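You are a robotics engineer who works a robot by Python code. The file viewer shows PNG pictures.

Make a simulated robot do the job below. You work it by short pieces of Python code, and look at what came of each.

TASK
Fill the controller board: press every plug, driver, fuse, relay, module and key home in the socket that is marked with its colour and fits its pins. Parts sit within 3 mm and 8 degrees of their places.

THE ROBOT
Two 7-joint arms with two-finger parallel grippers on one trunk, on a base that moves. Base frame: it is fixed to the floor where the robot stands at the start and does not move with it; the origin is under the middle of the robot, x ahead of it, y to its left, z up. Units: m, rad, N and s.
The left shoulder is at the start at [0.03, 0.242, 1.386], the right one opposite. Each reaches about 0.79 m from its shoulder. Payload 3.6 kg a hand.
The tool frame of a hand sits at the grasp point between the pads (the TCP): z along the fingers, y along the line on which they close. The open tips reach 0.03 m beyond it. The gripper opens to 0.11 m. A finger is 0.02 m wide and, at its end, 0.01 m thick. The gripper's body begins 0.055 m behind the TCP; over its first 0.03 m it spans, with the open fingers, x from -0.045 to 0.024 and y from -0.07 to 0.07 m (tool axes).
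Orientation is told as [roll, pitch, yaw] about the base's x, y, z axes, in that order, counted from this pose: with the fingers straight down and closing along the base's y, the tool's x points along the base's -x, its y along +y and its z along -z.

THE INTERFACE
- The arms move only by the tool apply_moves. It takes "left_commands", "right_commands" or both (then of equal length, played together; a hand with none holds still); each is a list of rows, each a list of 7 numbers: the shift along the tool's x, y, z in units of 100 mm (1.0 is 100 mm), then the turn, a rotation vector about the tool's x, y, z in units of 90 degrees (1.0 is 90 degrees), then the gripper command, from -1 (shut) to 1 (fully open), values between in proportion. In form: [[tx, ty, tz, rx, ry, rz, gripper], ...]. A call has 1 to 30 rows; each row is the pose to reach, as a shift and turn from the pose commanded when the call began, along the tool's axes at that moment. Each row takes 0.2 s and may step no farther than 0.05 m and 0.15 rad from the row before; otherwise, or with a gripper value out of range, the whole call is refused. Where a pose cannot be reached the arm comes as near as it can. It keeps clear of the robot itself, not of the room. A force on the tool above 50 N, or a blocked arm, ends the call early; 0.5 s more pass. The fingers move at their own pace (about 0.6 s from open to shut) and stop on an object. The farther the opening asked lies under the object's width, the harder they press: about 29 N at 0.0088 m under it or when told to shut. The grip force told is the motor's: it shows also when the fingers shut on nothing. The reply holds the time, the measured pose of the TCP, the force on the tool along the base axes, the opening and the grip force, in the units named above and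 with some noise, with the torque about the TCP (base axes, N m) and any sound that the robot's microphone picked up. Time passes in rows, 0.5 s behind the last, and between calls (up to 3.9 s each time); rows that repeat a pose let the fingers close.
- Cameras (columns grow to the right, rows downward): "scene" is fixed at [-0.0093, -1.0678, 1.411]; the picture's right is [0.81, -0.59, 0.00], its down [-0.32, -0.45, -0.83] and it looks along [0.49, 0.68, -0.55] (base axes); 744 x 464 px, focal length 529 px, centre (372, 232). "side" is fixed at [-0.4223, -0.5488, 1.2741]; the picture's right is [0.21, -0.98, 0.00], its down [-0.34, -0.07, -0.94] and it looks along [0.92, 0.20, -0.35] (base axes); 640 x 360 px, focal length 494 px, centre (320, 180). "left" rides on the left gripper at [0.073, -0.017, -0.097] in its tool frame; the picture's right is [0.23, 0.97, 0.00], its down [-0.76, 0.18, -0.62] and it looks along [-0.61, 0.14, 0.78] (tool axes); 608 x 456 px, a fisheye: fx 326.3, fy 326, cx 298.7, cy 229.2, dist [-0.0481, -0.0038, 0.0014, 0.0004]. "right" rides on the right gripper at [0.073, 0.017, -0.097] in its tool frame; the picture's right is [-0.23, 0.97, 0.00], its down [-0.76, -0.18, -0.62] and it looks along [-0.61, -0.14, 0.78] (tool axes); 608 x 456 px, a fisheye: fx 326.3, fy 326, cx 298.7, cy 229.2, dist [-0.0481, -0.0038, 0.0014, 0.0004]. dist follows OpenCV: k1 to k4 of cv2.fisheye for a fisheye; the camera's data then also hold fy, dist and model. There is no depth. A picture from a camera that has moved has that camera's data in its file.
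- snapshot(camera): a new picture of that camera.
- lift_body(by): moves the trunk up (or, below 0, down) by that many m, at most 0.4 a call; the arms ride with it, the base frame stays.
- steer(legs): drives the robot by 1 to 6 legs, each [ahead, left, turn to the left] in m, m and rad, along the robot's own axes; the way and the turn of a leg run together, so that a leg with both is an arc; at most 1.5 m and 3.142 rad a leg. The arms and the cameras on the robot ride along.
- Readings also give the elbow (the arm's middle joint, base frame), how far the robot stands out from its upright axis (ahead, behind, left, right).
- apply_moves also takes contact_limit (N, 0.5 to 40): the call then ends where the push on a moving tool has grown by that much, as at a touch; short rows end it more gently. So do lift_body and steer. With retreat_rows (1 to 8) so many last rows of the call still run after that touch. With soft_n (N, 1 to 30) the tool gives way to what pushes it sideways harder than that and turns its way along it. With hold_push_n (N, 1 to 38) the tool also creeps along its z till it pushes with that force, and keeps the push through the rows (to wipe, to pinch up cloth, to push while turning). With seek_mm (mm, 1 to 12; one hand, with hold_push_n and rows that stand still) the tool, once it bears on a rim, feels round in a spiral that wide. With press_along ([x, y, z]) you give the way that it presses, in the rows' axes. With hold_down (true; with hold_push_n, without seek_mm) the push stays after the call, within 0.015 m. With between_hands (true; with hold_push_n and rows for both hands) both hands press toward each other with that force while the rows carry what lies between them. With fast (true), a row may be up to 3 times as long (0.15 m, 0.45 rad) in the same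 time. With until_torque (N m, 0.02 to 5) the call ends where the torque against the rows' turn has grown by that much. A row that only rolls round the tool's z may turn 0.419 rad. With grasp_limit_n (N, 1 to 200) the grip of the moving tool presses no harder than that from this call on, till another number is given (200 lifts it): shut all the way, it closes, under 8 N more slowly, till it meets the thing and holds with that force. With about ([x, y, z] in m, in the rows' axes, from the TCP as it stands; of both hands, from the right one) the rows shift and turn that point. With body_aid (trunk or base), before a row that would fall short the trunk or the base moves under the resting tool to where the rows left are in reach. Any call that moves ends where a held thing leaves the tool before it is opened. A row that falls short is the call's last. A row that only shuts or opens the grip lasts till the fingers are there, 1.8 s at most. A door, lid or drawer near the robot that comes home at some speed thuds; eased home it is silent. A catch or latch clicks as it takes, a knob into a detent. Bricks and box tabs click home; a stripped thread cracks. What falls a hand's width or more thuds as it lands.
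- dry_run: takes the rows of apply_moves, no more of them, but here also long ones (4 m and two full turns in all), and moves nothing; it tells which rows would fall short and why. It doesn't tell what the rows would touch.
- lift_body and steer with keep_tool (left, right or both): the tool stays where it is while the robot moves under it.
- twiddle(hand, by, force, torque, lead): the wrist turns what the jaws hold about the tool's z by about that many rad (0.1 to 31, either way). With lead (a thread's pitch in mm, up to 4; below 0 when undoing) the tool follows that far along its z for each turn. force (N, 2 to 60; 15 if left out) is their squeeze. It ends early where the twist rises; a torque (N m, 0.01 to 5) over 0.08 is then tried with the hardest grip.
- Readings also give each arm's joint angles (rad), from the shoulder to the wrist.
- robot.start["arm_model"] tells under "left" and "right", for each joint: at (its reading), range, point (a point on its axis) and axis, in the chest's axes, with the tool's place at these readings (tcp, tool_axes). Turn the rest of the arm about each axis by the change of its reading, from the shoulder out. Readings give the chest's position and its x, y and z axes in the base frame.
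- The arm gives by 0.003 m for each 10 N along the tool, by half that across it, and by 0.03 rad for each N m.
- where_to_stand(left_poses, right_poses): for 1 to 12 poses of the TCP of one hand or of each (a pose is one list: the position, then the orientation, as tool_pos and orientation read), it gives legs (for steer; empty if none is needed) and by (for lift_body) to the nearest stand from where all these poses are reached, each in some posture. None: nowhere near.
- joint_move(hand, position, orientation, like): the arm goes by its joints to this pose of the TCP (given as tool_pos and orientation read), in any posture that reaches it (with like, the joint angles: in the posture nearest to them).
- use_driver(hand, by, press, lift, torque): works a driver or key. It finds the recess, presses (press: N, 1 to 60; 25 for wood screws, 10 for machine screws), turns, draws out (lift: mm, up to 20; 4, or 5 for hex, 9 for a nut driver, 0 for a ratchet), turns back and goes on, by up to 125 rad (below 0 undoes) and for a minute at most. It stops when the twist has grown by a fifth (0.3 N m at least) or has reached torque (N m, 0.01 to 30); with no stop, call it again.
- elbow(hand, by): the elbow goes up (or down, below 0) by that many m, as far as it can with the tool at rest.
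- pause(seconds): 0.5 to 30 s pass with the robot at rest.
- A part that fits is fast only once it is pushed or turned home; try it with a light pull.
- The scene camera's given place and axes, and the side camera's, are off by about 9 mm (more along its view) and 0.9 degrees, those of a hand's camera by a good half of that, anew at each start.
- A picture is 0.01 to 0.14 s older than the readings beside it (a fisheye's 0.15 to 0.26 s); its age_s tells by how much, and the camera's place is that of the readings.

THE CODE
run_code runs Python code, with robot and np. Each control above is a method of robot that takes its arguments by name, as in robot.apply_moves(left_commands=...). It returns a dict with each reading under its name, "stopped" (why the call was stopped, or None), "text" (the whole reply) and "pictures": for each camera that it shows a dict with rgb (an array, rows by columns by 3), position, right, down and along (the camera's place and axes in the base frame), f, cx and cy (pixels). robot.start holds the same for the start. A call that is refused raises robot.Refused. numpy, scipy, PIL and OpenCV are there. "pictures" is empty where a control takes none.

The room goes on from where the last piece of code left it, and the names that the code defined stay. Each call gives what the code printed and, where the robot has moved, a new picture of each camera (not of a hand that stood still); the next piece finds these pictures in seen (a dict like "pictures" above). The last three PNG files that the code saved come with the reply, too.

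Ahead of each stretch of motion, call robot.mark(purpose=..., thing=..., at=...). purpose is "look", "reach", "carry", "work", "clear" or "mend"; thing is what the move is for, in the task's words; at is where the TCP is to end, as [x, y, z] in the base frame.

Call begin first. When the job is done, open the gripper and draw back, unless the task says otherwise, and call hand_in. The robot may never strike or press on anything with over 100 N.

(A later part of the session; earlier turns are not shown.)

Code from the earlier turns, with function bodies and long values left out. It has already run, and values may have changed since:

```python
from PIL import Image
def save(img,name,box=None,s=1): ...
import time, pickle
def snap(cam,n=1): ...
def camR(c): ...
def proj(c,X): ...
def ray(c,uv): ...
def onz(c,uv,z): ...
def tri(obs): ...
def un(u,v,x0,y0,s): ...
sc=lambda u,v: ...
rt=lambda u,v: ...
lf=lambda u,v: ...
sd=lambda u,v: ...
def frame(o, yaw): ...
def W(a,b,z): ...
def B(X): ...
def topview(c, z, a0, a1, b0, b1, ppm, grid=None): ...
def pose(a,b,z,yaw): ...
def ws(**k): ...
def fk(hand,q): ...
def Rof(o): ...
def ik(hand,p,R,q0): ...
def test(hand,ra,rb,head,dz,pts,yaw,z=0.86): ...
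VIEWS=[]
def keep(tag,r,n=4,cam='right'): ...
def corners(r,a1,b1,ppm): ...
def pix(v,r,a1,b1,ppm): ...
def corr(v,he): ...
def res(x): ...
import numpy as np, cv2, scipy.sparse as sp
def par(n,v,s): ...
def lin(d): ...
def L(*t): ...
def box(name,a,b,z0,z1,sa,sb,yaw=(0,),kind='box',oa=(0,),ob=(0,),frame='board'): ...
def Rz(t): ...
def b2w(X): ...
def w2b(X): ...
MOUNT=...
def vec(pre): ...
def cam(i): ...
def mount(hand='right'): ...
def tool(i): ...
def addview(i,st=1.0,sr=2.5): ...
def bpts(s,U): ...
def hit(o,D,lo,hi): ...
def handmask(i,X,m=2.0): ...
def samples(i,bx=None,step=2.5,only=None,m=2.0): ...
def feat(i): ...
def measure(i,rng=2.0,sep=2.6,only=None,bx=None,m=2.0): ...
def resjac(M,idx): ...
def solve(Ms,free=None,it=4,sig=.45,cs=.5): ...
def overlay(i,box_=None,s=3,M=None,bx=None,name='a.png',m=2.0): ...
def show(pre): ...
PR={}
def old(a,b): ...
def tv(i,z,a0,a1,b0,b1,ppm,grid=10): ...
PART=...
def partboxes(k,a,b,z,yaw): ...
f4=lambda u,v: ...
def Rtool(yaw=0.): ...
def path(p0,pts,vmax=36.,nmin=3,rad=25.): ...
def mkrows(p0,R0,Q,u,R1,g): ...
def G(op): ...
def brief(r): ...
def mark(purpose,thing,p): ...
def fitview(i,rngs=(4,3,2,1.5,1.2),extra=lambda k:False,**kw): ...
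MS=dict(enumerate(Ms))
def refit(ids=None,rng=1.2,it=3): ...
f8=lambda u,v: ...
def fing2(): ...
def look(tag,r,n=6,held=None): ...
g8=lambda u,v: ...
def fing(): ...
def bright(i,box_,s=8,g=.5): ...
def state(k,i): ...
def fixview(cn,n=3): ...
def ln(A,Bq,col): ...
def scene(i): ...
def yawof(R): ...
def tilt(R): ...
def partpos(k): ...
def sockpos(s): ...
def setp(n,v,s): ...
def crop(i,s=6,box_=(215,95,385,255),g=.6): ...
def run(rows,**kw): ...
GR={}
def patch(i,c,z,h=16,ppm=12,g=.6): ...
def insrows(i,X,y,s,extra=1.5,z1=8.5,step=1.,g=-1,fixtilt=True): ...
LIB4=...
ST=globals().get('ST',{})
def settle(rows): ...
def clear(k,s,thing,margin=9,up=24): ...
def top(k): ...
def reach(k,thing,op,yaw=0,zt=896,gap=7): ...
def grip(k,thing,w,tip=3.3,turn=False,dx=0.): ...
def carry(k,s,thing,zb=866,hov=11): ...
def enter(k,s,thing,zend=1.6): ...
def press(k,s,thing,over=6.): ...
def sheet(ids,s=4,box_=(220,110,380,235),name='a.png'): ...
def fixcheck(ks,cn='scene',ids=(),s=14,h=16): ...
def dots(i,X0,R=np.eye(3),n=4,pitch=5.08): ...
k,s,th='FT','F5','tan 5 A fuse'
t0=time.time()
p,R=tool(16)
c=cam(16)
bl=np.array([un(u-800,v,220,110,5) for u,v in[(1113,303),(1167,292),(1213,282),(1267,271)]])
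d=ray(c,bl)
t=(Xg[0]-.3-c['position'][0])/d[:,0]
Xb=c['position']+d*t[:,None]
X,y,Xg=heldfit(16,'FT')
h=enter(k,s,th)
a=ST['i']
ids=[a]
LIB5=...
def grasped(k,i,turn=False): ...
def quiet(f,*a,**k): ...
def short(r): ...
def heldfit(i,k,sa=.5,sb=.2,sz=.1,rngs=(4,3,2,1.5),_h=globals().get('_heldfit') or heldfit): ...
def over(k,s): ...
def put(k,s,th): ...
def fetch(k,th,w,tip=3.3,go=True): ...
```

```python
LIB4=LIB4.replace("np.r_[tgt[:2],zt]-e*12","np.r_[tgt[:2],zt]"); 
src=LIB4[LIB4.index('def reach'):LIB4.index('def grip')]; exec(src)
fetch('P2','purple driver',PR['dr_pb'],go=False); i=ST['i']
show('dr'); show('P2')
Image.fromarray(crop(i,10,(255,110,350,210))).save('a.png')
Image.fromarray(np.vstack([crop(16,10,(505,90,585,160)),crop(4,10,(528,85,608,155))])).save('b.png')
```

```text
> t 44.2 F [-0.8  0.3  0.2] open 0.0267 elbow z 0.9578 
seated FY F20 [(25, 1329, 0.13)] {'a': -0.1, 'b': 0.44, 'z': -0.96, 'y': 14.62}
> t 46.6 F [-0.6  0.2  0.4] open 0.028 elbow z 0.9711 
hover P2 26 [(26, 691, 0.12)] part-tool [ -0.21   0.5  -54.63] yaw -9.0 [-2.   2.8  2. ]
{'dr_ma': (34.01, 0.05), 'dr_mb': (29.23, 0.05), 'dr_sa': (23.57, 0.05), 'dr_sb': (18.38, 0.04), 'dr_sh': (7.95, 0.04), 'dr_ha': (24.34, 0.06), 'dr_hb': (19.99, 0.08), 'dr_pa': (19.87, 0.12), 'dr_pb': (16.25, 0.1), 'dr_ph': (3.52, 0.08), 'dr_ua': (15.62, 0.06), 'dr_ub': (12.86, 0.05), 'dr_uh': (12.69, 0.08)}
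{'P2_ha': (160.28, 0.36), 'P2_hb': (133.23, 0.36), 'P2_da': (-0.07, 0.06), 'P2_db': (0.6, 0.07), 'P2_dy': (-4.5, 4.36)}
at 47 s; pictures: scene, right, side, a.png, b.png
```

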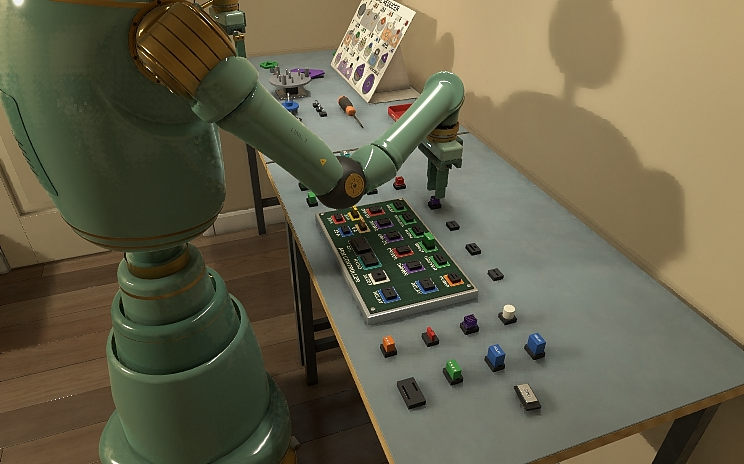

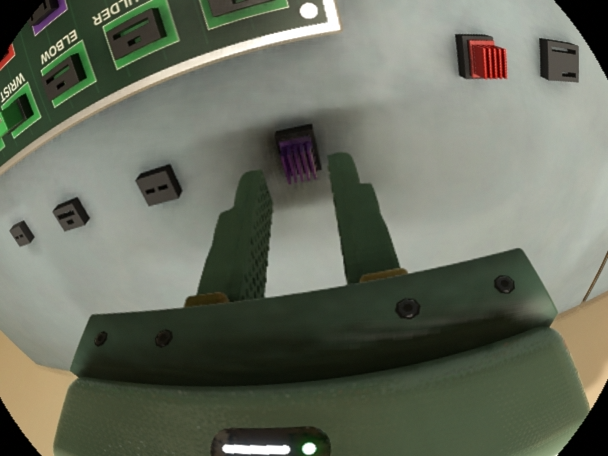

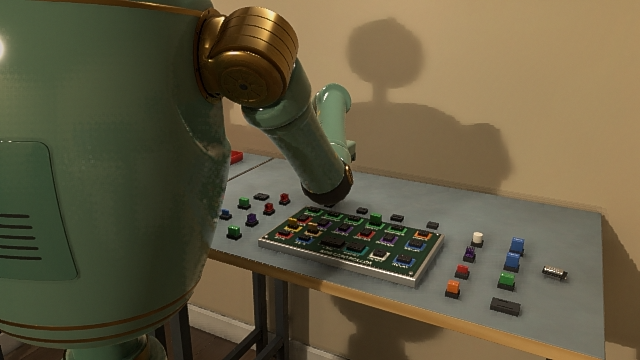

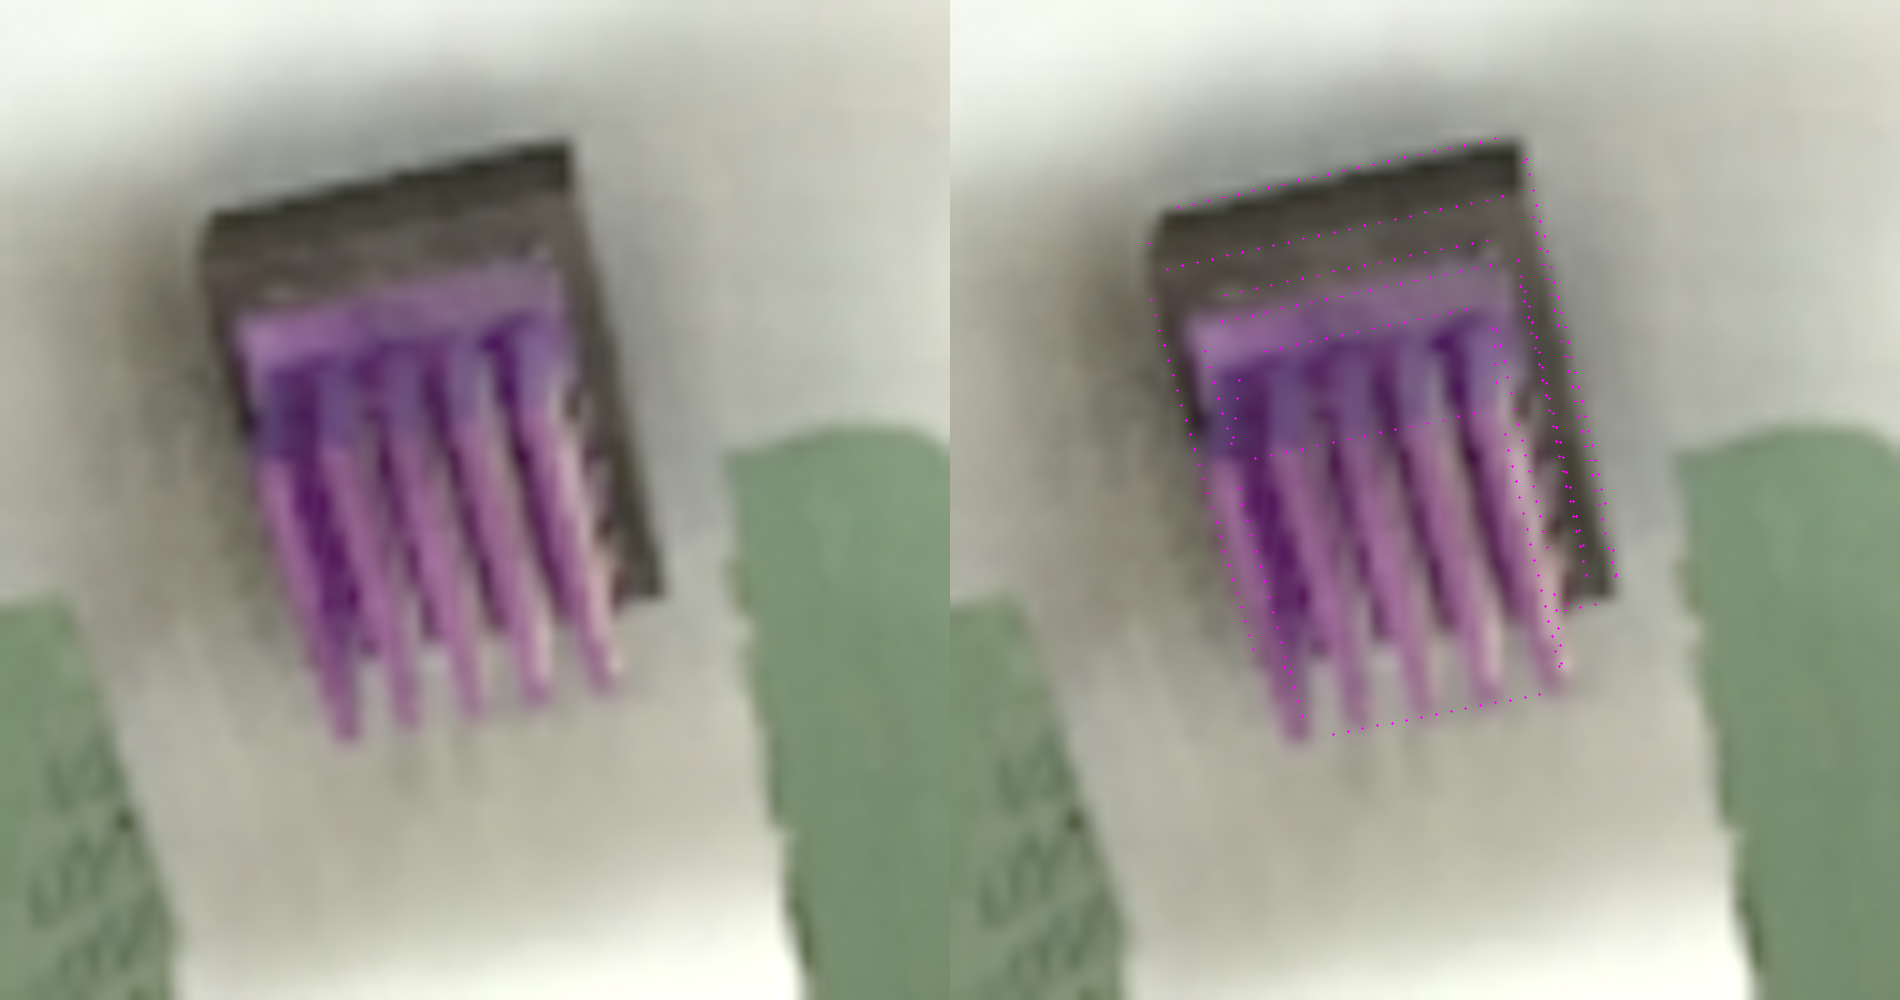

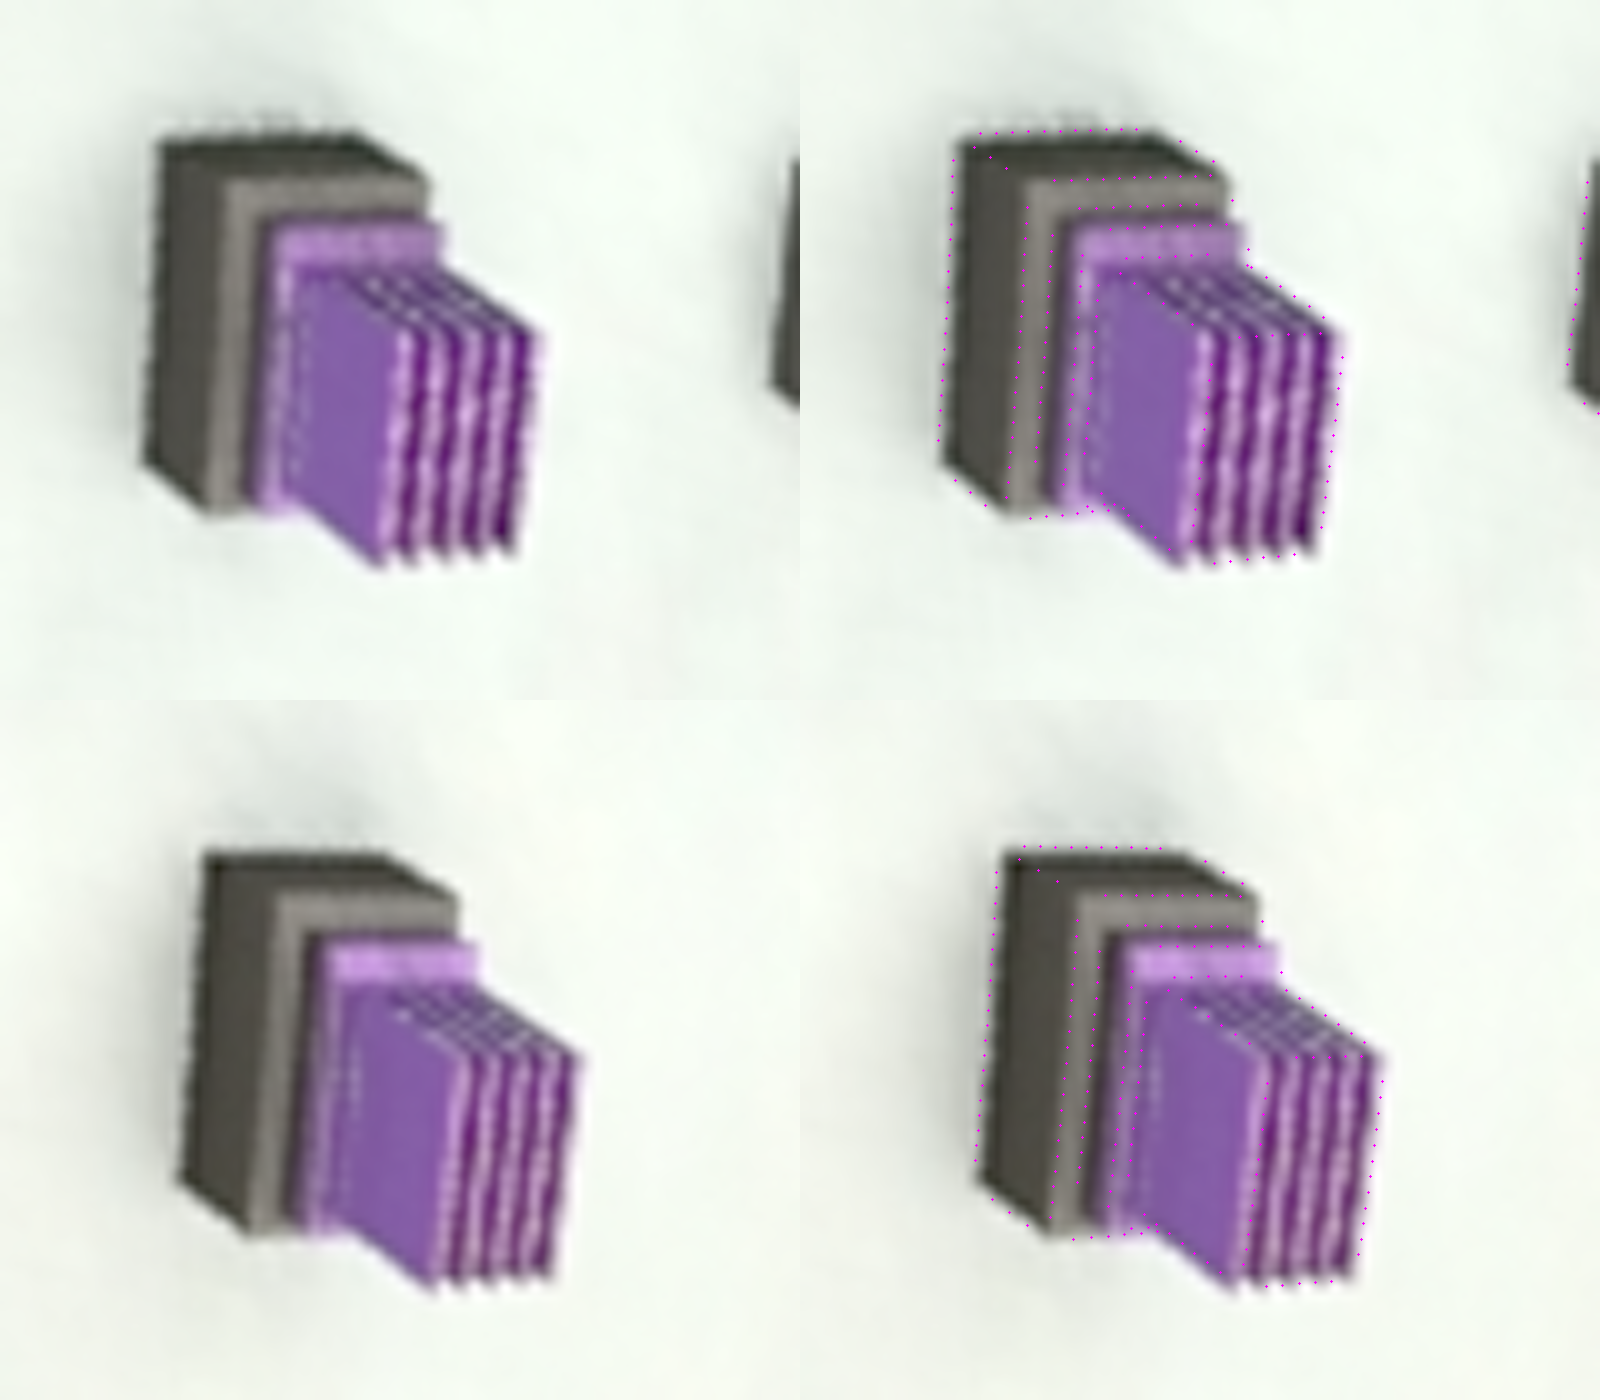

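```python
setp('dr_ub',14.1,.03); setp('dr_pb',15.4,.05)
for k,(t,_,_) in PART.items():
    if t=='dr': setp(k+'_db',0,.04); setp(k+'_dy',0,4); setp(k+'_da',0,.2)
refit(); refit([ST['i']]); show('dr_p'); show('dr_u'); show('P2')
grip('P2','purple driver',14.2,tip=6); put('P2','D2','purple driver')
```

```text
{'dr_pa': (20.26, 0.12), 'dr_pb': (15.39, 0.04), 'dr_ph': (3.92, 0.09)}
{'dr_ua': (15.85, 0.05), 'dr_ub': (14.12, 0.03), 'dr_uh': (12.01, 0.09)}
{'P2_ha': (160.24, 0.36), 'P2_hb': (133.24, 0.36), 'P2_da': (0.03, 0.05), 'P2_db': (0.04, 0.03), 'P2_dy': (-0.79, 3.12)}
> t 48.3 F [ 0.4 -0.5  0.2] open 0.0129 elbow z 0.9602 
grip 27 [(27, 664, 0.09)] in hand [-1.13 -0.3  35.37] -0.52 -1.4
> t 50.5 F [ 0.4 -0.5 -0.4] open 0.0129 elbow z 0.9496 
to socket [  0.77   0.93 -11.8 ]
over D2 go [  1.     0.94 -11.77] fit-grasp [ 0.25 -0.    0.01] yaw -2.7 res 0.12 [ 0.6 -2.4  1.6]
> t 52.2 F [-1.8 -1.7  2. ] open 0.0129 elbow z 0.9487 stopped in row 6 (right hand): the force on the tool changed by as much as 
entered [-1.06 -0.12 -5.86]
Traceback (most recent call last):
  File "code32", line 6, in <module>
    grip('P2','purple driver',14.2,tip=6); put('P2','D2','purple driver')
                                           ~~~^^^^^^^^^^^^^^^^^^^^^^^^^^^
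RuntimeError: not in
at 52 s; pictures: scene, right, side, a.png
```

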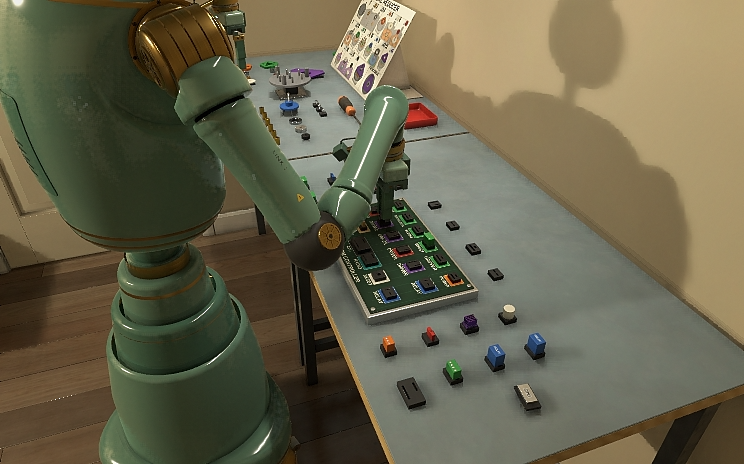

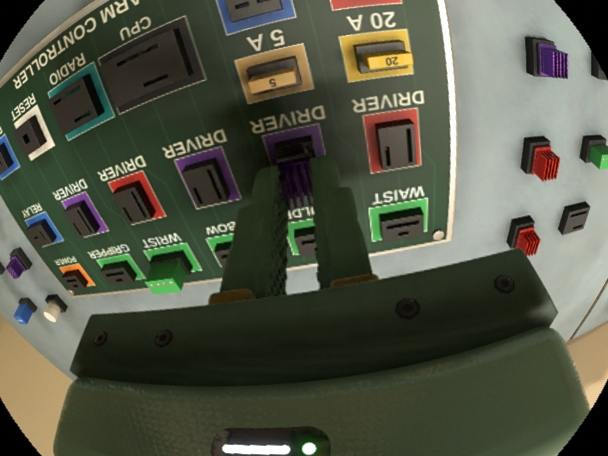

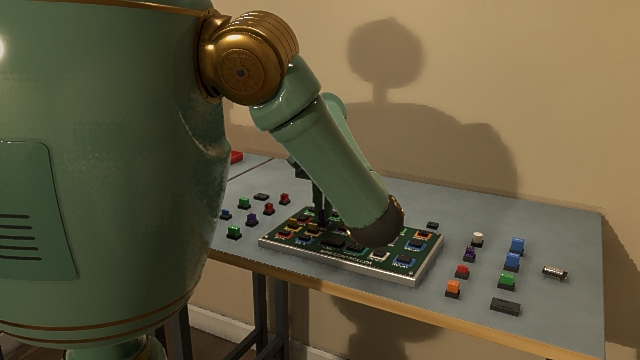

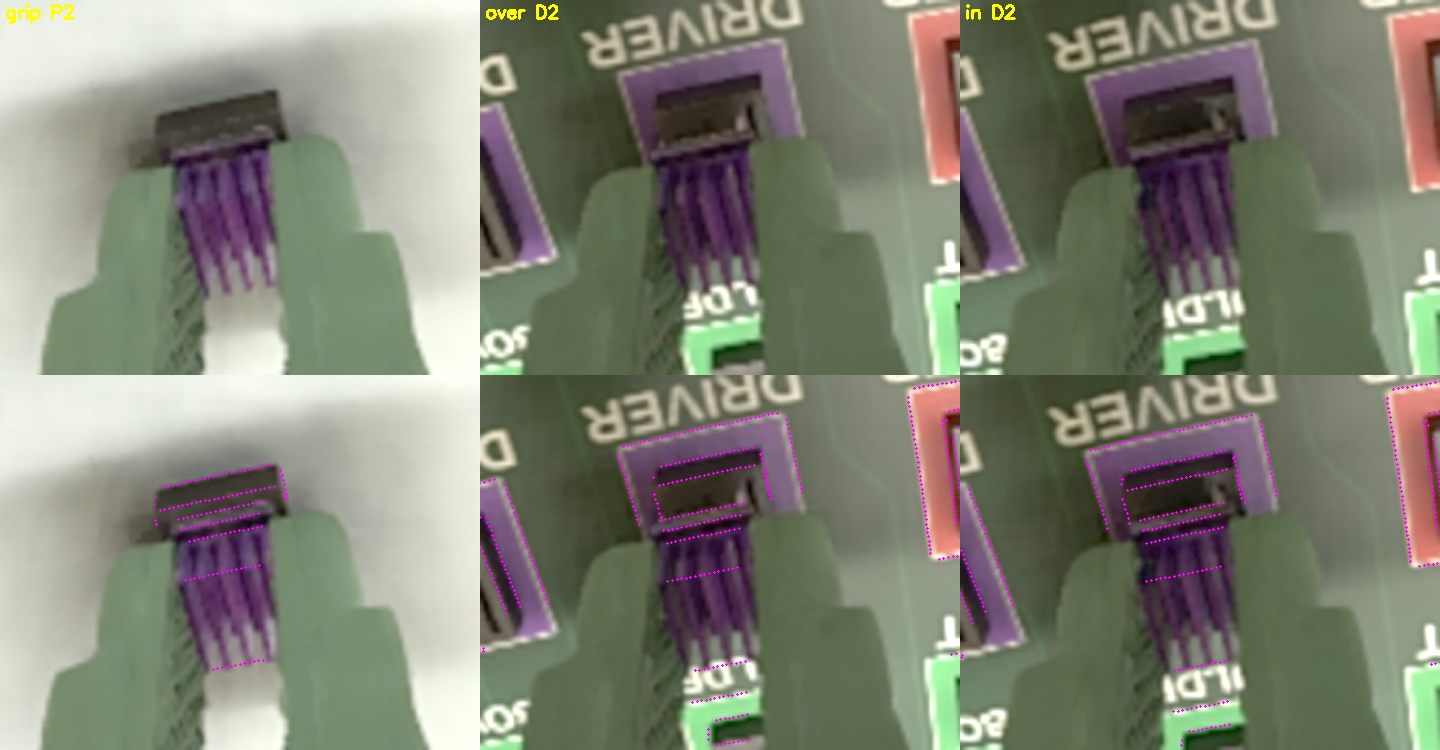

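```python
for i in range(8,len(VIEWS)):
    v=VIEWS[i]
    if v['hand']!='right': continue
    p,R=tool(i); pm,Rm=mount(); Rn=camR(v).T@MOUNT['right'][1]; pn=w2b(v['position']*1e3-Rn@MOUNT['right'][0])
    print(i,v['tag'][:9].ljust(9),np.round(p,1),'-cam',np.round(p-pn,1),'-tcp',np.round(p-w2b(v['tcp']*1e3),1),tilt(R))
def nudge(k,s,th,zend=1.6,lift=0.):
    i=ST['i']; p0,R0=tool(i); d=sockpos(s)-ST['Xg']; Q=[p0+[d[0],d[1],lift]]
    for z in np.arange(-d[2]+lift-1.1,zend-.5,-1.1): Q.append(p0+[d[0],d[1],z+d[2]])
    mark('work',th,Q[-1]); r=run(mkrows(p0,R0,Q,np.zeros(len(Q)),R0,-1),contact_limit=6)
    i=look('in '+s,r,4); X,y,Xg=heldfit(i,k); d=sockpos(s)-Xg; print('entered',np.round(d,2),VIEWS[i]['note']); MS.pop(i)
    ST.update(i=i,X=X,y=y,Xg=Xg,cmd=tool(i)[0] if r['stopped'] else Q[-1],r=r); return -d[2]
k,s,th='P2','D2','purple driver'
h=nudge(k,s,th); ids=[ST['i']]
if h<4.8:
    ok,h=press(k,s,th); MS.pop(ST['i']); ids.append(ST['i'])
    if ok: ST['last']=(k,s,th)
sheet(ids,3)
```

```text
8 grip G4   [160.2 -41.7 842.8] -cam [ 0.1 -0.3  0.3] -tcp [ 0.6  0.3 -0.1] [-2.  -3.   0.9]
9 over WRIS [ 70.  -21.7 873.4] -cam [-0.5 -0.3 -0.6] -tcp [-2.5  0.9  0.3] [1.3 5.4 0.9]
10 in WRIST  [ 72.5 -21.5 866.5] -cam [-0.  0.  0.] -tcp [-0.4  1.9  0.4] [ 2.1  4.  -0.1]
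11 press WRI [ 71.5 -22.1 861.7] -cam [-0.  0.  0.] -tcp [-0.3  0.7 -0.3] [ 5.4 -0.   0.5]
12 left WRIS [ 72.5 -23.  886.1] -cam [ 0.2 -1.2 -0.7] -tcp [-1.   1.1 -0.9] [ 0.  -7.8  0.7]
13 hover FT  [ 160.9 -126.6  858.8] -cam [ 0.4 -1.  -0.3] -tcp [-2.  -0.   0.3] [4.4 3.9 1.6]
15 grip FT   [ 160.6 -124.5  841.9] -cam [ 0.5 -1.  -1.2] -tcp [ 0.4  1.2 -0.2] [-1.4  2.1 -4.1]
16 over F5   [-27.9  80.7 872.8] -cam [-0.5  1.2  2.1] -tcp [-1.4  1.9  1.9] [ 1.  -2.4 -3.1]
17 in F5     [-26.2  79.5 865.2] -cam [-0.  0.  0.] -tcp [-0.7  2.9 -0. ] [ 0.5 -2.7 -3.8]
18 press F5  [-26.5  78.6 860.8] -cam [-0.  0.  0.] -tcp [-0.7  0.2  0.5] [ 3.6 -7.5 -4.6]
19 left F5   [-27.5  79.6 885.6] -cam [-0.6  1.2 -1.1] -tcp [-1.8  1.5 -0.7] [-0.6 -3.6 -2.7]
20 hover FY  [160.8  47.  858.8] -cam [-0.1  1.8 -0.5] -tcp [-0.5  2.5  1.4] [1.7 5.8 2.1]
21 grip FY   [161.8  45.4 840.8] -cam [ 1.1  0.5 -1.3] -tcp [ 0.6  1.9 -0. ] [-3.2 -5.7  2.2]
22 over F20  [-25.4 126.7 872.8] -cam [-0.8  1.6  1. ] -tcp [-1.2  2.   1.1] [-1.6  4.1 -6.4]
23 in F20    [-25.3 126.8 865.7] -cam [-0.  0.  0.] -tcp [-0.5  1.8  0.7] [-2.2  2.9  2.1]
24 press F20 [-24.6 127.8 860.6] -cam [-0.  0.  0.] -tcp [0.2 1.  0.5] [-1.1 -0.2  0.6]
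25 left F20  [-25.1 128.1 884.1] -cam [-0.2  0.8 -1. ] -tcp [-1.9  1.5  0. ] [ 4.7 -0.9  2.1]
26 hover P2  [160.5 133.1 864.3] -cam [ 0.8 -0.8 -0.8] -tcp [-1.2  0.9  0.5] [-1.4  2.1  0.9]
27 grip P2   [159.3 133.8 845. ] -cam [ 1.2  0.3 -0.9] -tcp [-0.5  1.7  1.1] [-2.7  1.2  1.9]
28 over D2   [ 17.4  77.9 876. ] -cam [-1.2 -0.9  1.5] -tcp [-2.1  1.6  2.6] [ 0.6 -2.4  1.6]
29 in D2     [ 19.5  79.2 870.1] -cam [-0.1  0.7 -1. ] -tcp [-0.9  2.8 -0.4] [-6.  -2.1 -0.1]
> t 53.8 F [-1.8 -3.4  0.5] open 0.0129 elbow z 0.9487 stopped in row 5 (right hand): the force on the tool changed by as much as 
entered [-0.56 -0.12 -4.95] [ 0.24 -0.    0.01]
at 54 s; pictures: scene, side, a.png
```

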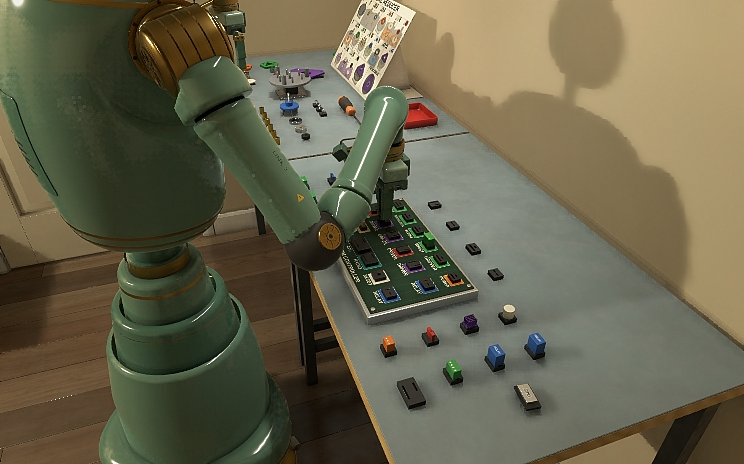

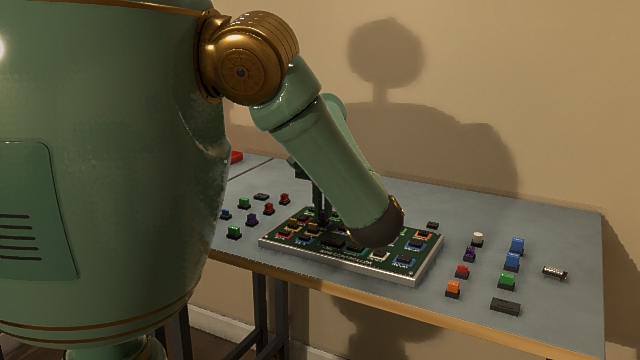

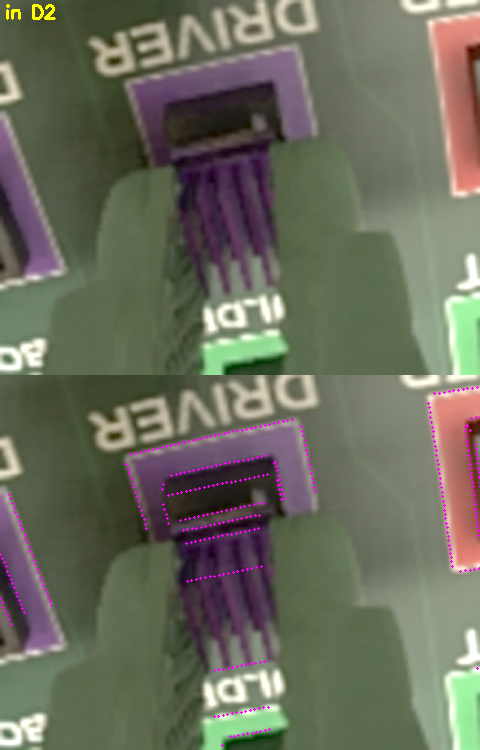

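```python
LIB6=r'''
def press(k,s,thing,over=6.):
    i=ST['i']; pa,R0=tool(i); pc=ST['cmd']; d=sockpos(s)-ST['Xg']; F=VIEWS[i]['F']@Rz(PR['oyaw']/1e3)
    e=np.clip(np.sign(F[:2])*np.maximum(np.abs(F[:2])-.6,0)/5,-.8,.8); pe=np.r_[pc[:2]+e,pa[2]+d[2]-over]
    n=max(3,int(np.ceil((pc[2]-pe[2])/1.8))); Q=[np.r_[pe[:2],pc[2]+(pe[2]-pc[2])*(j+1)/n] for j in range(n)]
    mark('work',thing,pa+[0,0,d[2]]); r=run(mkrows(pc,R0,Q,np.zeros(n),R0,-1))
    i=look('press '+s,r,4); X,y,Xg=heldfit(i,k); d=sockpos(s)-Xg; print('pressed',np.round(d,2),VIEWS[i]['note'])
    ST.update(i=i,X=X,y=y,Xg=Xg,cmd=pe,r=r); return ('snap' in r['text'] or 'click' in r['text']),-d[2]
def refit(ids=None,rng=1.2,it=3):
    for j in (ids if ids is not None else list(MS)): MS[j]=measure(j,rng)
    import re
    def free(n):
        m=re.match(r'[vw](\d+)_',n); return m is None or (n[0]=='v' and int(m.group(1)) in MS)
    return solve(list(MS.values()),free=free,cs=.4,it=it)
'''
open('lib6.py','w').write(LIB6); exec(LIB6)
ok,h=press(k,s,th); MS.pop(ST['i'])
if ok: ST['last']=(k,s,th)
sheet([ST['i']],3)
```

```text
> t 55.3 F [-0.6 -4.5 13. ] open 0.0129 elbow z 0.9439  heard: snap
pressed [-0.28 -0.06  0.7 ] [ 0.22 -0.    0.01]
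at 55 s; pictures: scene, right, side, a.png
```

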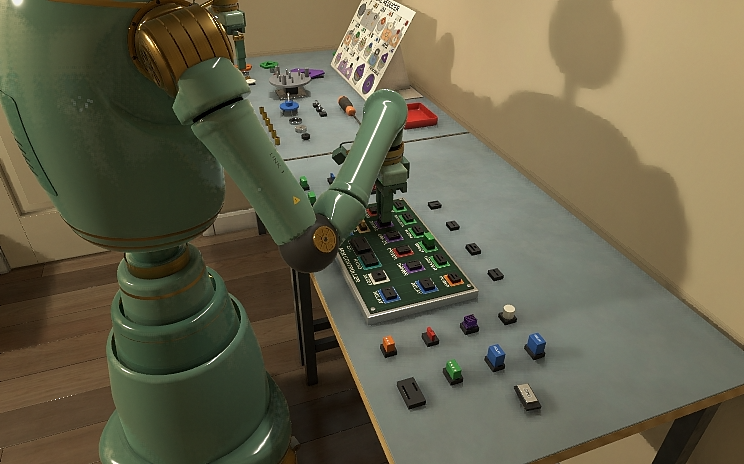

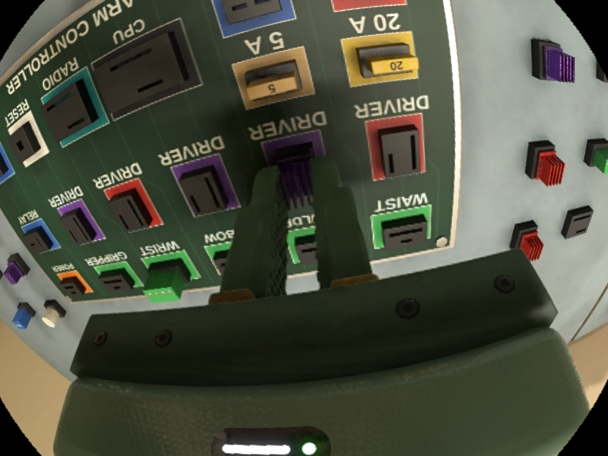

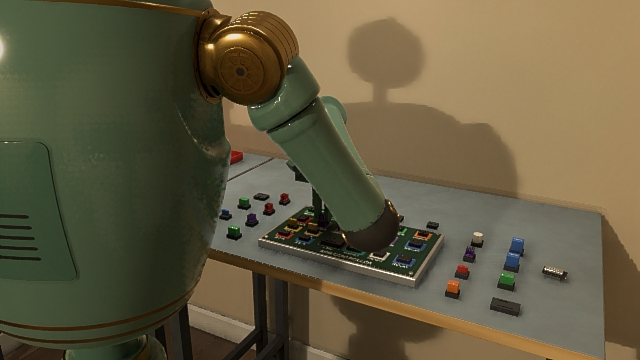

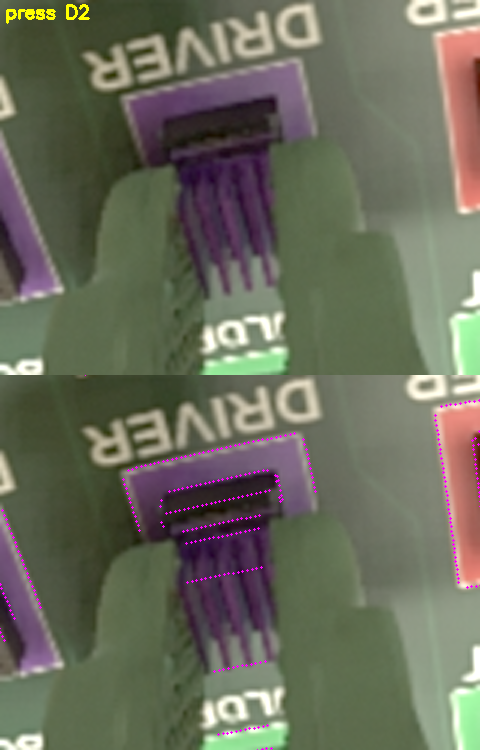

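```python
LIB7=r'''
def enter(k,s,thing,zend=1.2):
    i=ST['i']; X=ST['Xg']+.3*(ST['X']-ST['Xg']); p0,R0=tool(i)
    y=(ST['y']+yawof(R0)+GR[k]['yaw'])/2; d=sockpos(s)-X; X=X+np.r_[.15*d[:2]+[.15,.15],0]
    rows,pe=insrows(i,X,y,s,extra=-zend,step=1.2); mark('work',thing,pe); r=run(rows,contact_limit=8)
    i=look('in '+s,r,4); X,y,Xg=heldfit(i,k); d=sockpos(s)-Xg; print('entered',np.round(d,2),VIEWS[i]['note']); MS.pop(i)
    ST.update(i=i,X=X,y=y,Xg=Xg,cmd=tool(i)[0] if r['stopped'] else pe,r=r); return -d[2]
def put(k,s,th,carried=False):
    ids=[GR[k]['i']]
    try:
        if not carried: carry(k,s,th)
        ids.append(ST['i']); over(k,s); h=enter(k,s,th)
        if h>5.3 or np.linalg.norm(ST['X']-ST['Xg'])>.8: ids.append(ST['i']); raise RuntimeError('not in')
        ok,h=press(k,s,th); MS.pop(ST['i']); ids.append(ST['i'])
        if not ok or h>1.2: raise RuntimeError('no snap')
        ST['last']=(k,s,th)
    finally: sheet(ids,3)
'''
open('lib7.py','w').write(LIB7); exec(LIB7)
fetch('R2','red driver',14.2,6); put('R2','D1','red driver')
```

```text
> t 57.2 F [ 0.2 -0.1  0.3] open 0.022 elbow z 0.9612 
seated P2 D2 [(32, 1274, 0.27)] {'a': -1.1, 'b': -1.02, 'z': -3.69, 'y': -0.73}
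> t 59.6 F [0.4 0.2 0. ] open 0.0269 elbow z 0.9641 
hover R2 33 [(33, 738, 0.16)] part-tool [ -0.22  -2.14 -52.94] yaw -0.5 [4.3 3.  5.7]
> t 61.0 F [ 0.2 -0.6 -0.1] open 0.0128 elbow z 0.9566 
grip 34 [(34, 695, 0.14)] in hand [ 3.000e-02 -3.000e-01  3.527e+01] -0.13 4.0
> t 63.3 F [-0.5  0.5  0.1] open 0.0128 elbow z 0.9567 
to socket [  0.4    0.63 -15.28]
over D1 go [  0.62   0.7  -15.34] fit-grasp [0.21 0.09 0.  ] yaw -5.0 res 0.13 [-4.8  1.  -3.5]
> t 65.5 F [ 1.6  2.  -4.6] open 0.0128 elbow z 0.9439 stopped in row 8 (right hand): the force on the tool changed by as much as 
entered [-0.18 -0.08 -2.02] [ 0.24 -0.07  0.01]
> t 66.9 F [ 0.4 -0.6 10.7] open 0.0128 elbow z 0.94  heard: snap
pressed [-0.19 -0.1   0.45] [0.15 0.   0.01]
at 67 s; pictures: scene, right, side, a.png
```

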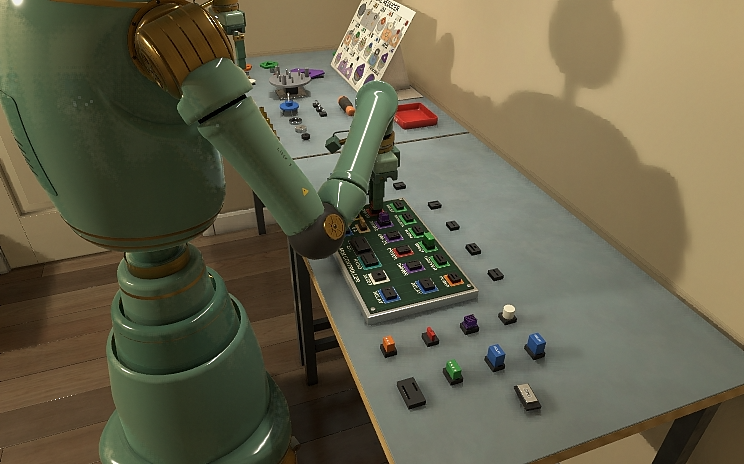

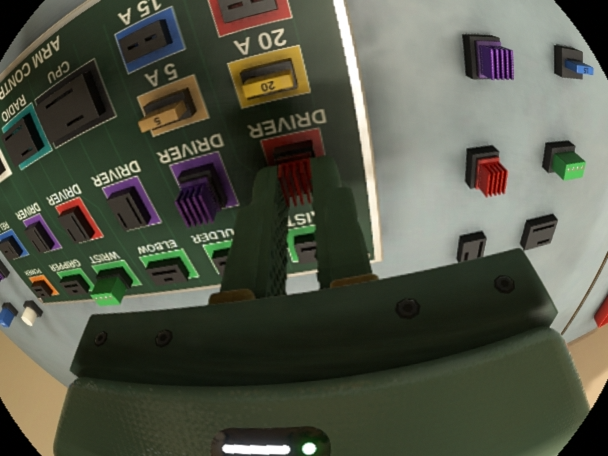

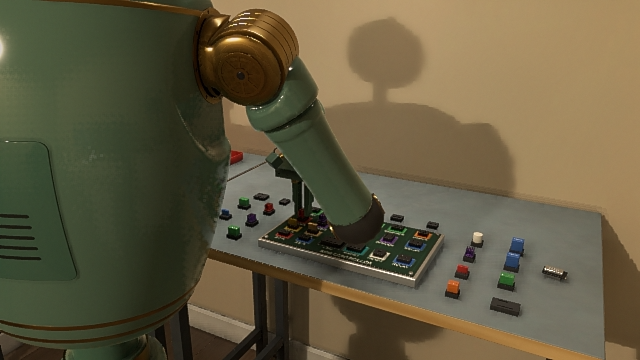

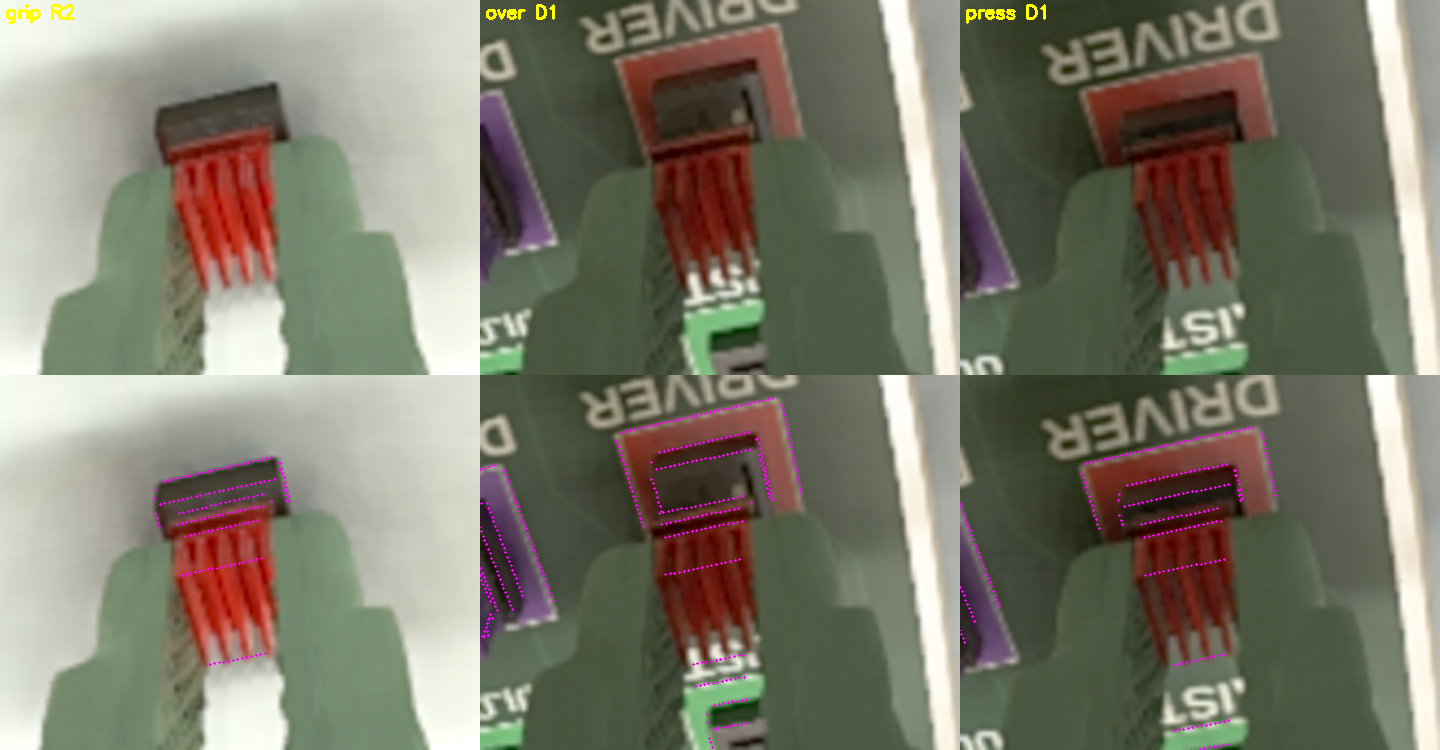

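```python
def diag(a):
  for i in range(a,len(VIEWS)):
    v=VIEWS[i]
    if v['hand']!='right': continue
    p,R=tool(i); Rn=camR(v).T@MOUNT['right'][1]; pn=w2b(v['position']*1e3-Rn@MOUNT['right'][0])
    print(i,v['tag'][:9].ljust(9),np.round(p,1),'-cam',np.round(p-pn,1),'-tcp',np.round(p-w2b(v['tcp']*1e3),1),tilt(R),v['age_s'],round(float(np.median(np.abs(MS[i]['r']))),2) if i in MS else '')
diag(30); print(ST['r']['text'][ST['r']['text'].index('right_joint'):]); show('P2_e')
overlay(32,(0,0,608,300),3,name='a.png')
```

```text
30 in D2     [ 19.   79.4 869.2] -cam [-0.5 -0.1 -0.2] -tcp [-1.1  2.1  0.1] [-6.3 -0.6  0.2] 0.198 
31 press D2  [ 18.5  79.3 863.5] -cam [-0.8  0.9 -0.1] -tcp [0.2 1.6 0. ] [-3.7 -7.9 -1.8] 0.191 
32 left D2   [ 18.4  79.7 888.8] -cam [-0.7  0.9 -1.1] -tcp [-0.8  1.4 -0.2] [-3.1 -3.5 -1.1] 0.19 0.23
33 hover R2  [120.2 240.8 862.6] -cam [ 0.1  2.4 -0.1] -tcp [-1.  3.  2.] [4.3 3.2 5.5] 0.189 0.14
34 grip R2   [119.9 238.7 844.9] -cam [-0.3  0.4 -0.4] -tcp [-2.1  2.5  0.6] [ 1.8 -6.  -4.2] 0.189 0.13
35 over D1   [ 19.1 128.5 879.4] -cam [-0.1  0.7  1.9] -tcp [-1.5  0.8  2.5] [-4.8  1.  -3.5] 0.188 0.13
36 in D1     [ 19.9 129.1 866.1] -cam [ 0.2  1.  -1.9] -tcp [-1.2  1.  -0.6] [1.5 1.1 6.7] 0.184 
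37 press D1  [ 19.7 129.1 863.6] -cam [ 0.4 -0.  -0.9] -tcp [-1.1  3.5  0.5] [ 0.7 -6.3  4.6] 0.186 
right_joint angles: [0.431, 0.459, -0.419, 2.03, 2.482, 2.834, 2.779]
right_elbow: [0.3248, -0.4586, 0.94]
right joints allow a turn about the tool's z of: [0.175, -6.109]
trunk travel left (down, up): [-0.32, 0.443]
robot x, y, heading: [0.1481, -0.0885, -0.005]
stands out: [0.458, 0.312, 0.615, 0.44]
chest position: [0.1928, -0.0894, 1.2061]
chest axes: [[0.9915, -0.0003, -0.1298], [0.0002, 1.0, -0.0002], [0.1298, 0.0002, 0.9915]]
heard: snap
{'P2_ea': (-1.07, 0.21), 'P2_eb': (-1.06, 0.15), 'P2_ez': (-3.47, 0.44), 'P2_ey': (-1.76, 12.15)}
at 67 s; pictures: a.png
```

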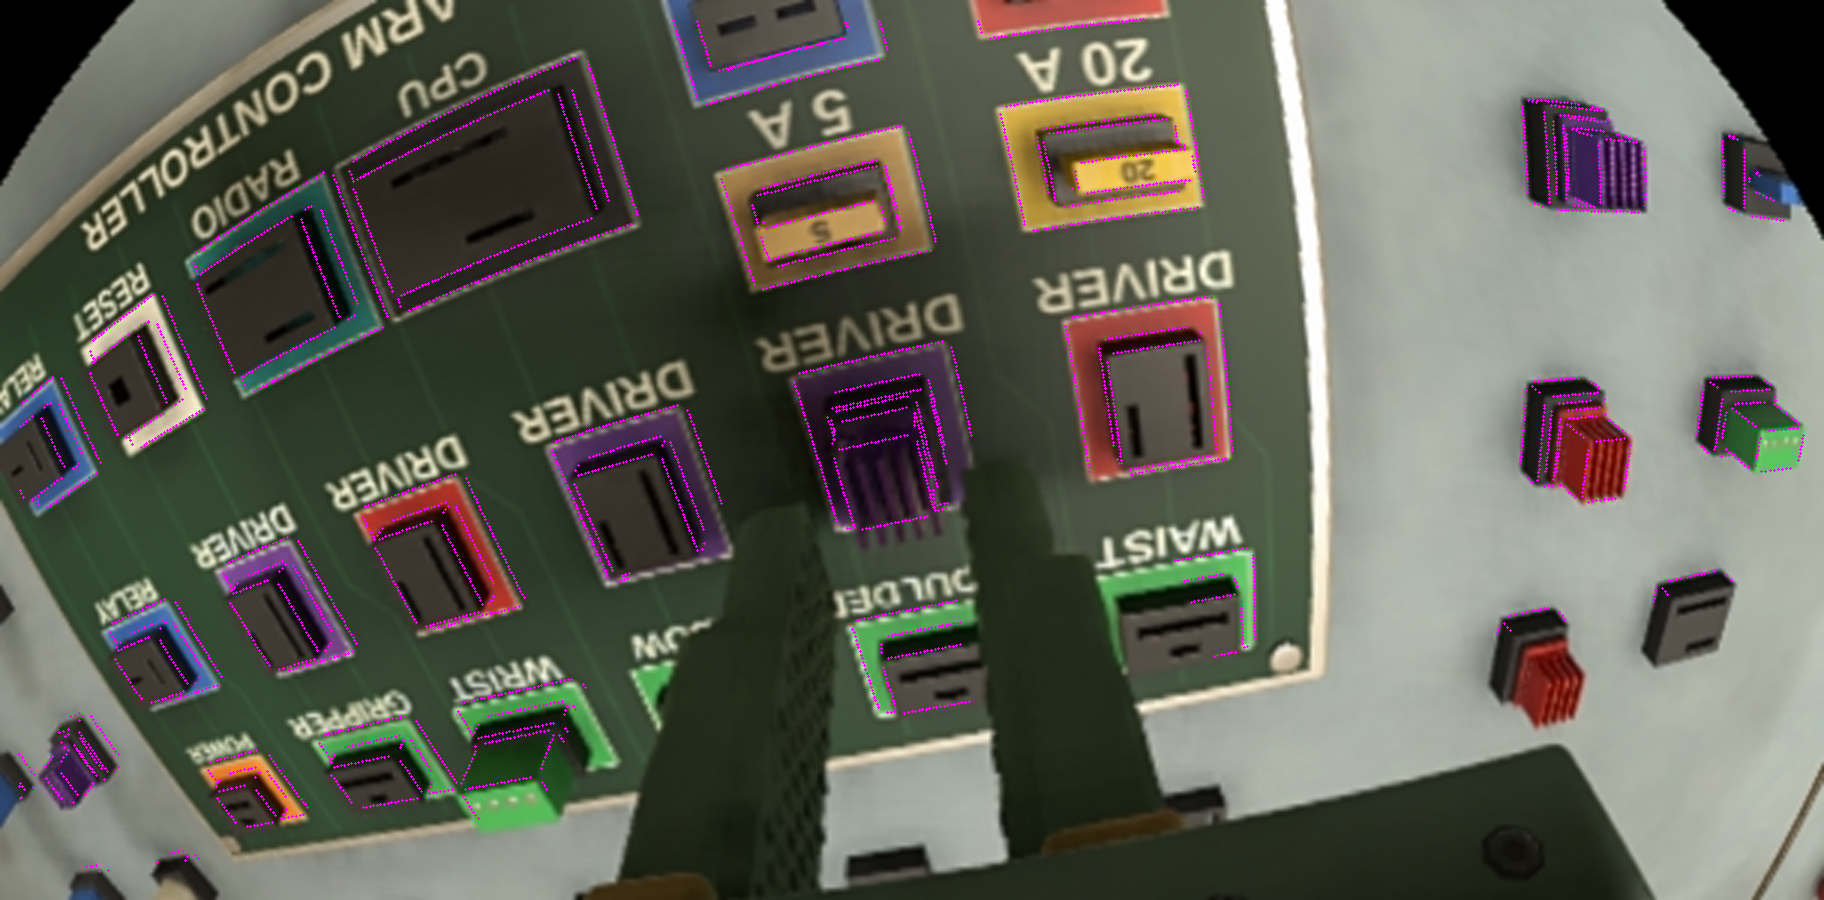

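```python
for j in list(MS):
    if VIEWS[j]['tag'].startswith('left '): MS.pop(j)
for c,v,sg in[('a',.28,.2),('b',.06,.2),('z',-.3,.3),('y',0,8)]: setp('P2_e'+c,v,sg)
src=LIB4[LIB4.index('def clear'):LIB4.index('def top')]
src=src.replace("setp(k+'_ea',0,.6);setp(k+'_eb',0,.6);setp(k+'_ez',0,1.5);setp(k+'_ey',0,20)","e=ST['Xg']-sockpos(s); setp(k+'_ea',e[0],.3);setp(k+'_eb',e[1],.3);setp(k+'_ez',-.2,.6);setp(k+'_ey',0,10)")
src=src.replace("st=fitview(i,extra=lambda n:n.startswith(k+'_e'));","st=fitview(i); MS.pop(i);").replace("print('seated',k,s,st,{c:round(PR[k+'_e'+c],2) for c in'abzy'})","ST['left']=i")
exec(src)
def settle(rows): return rows+[rows[-1]]*2
refit()
p0,R0=tool(37); p0=ST['cmd']
def tryp(pts,yaw=0):
    P=[p0+[0,0,40]]+[np.array(p,float) for p in pts]; rows=mkrows(p0,R0,P,[0]+[1]*len(pts),Rtool(yaw),-1); return robot.dry_run(right_commands=rows)['text'][:230]
for k in('R1','G3','P1','FB','G1','G2'):
    X=partpos(k)[0]; print(k,tryp([[X[0],X[1],896],[X[0],X[1],842]]))
print('radio',tryp([[48,410,896],[48,410,838]]),'|',tryp([[48,410,896],[48,410,838]],90))
for s in('F10','F15','CPU'):
    X=sockpos(s); print(s,tryp([[X[0],X[1],896],[X[0],X[1],855]]))
```

```text
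R1 every row is in reach
G3 every row is in reach
P1 right hand would fall short: row 2, 3 (row 2: joint 6, 7 at its end (1 is at the shoulder); short by 0.087 m and 0.0 rad; another posture of the arm reaches the last pose; with body_aid the robot looks for a place from which the r
FB right hand would fall short: row 2, 3 (row 2: joint 6, 7 at its end (1 is at the shoulder); short by 0.153 m and 0.0 rad; another posture of the arm reaches the last pose; with body_aid the robot looks for a place from which the r
G1 right hand would fall short: row 2, 3 (row 2: joint 6, 7 at its end (1 is at the shoulder); short by 0.13 m and 0.0 rad; another posture of the arm reaches the last pose; with body_aid the robot looks for a place from which the ro
G2 right hand would fall short: row 2, 3 (row 2: joint 6, 7 at its end (1 is at the shoulder); short by 0.187 m and 0.0 rad; another posture of the arm reaches the last pose; with body_aid the robot looks for a place from which the r
radio right hand would fall short: row 3 (row 3: the arm would meet the robot's body; short by 0.049 m and 0.0 rad; another posture of the arm reaches the last pose; with body_aid the robot looks for a place from which the rows are in r | every row is in reach
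F10 right hand would fall short: row 2 (row 2: joint 6, 7 at its end (1 is at the shoulder); short by 0.053 m and 0.0 rad; another posture of the arm reaches the last pose; with body_aid the robot looks for a place from which the rows
F15 every row is in reach
CPU every row is in reach
at 67 s; pictures: scene, side
```

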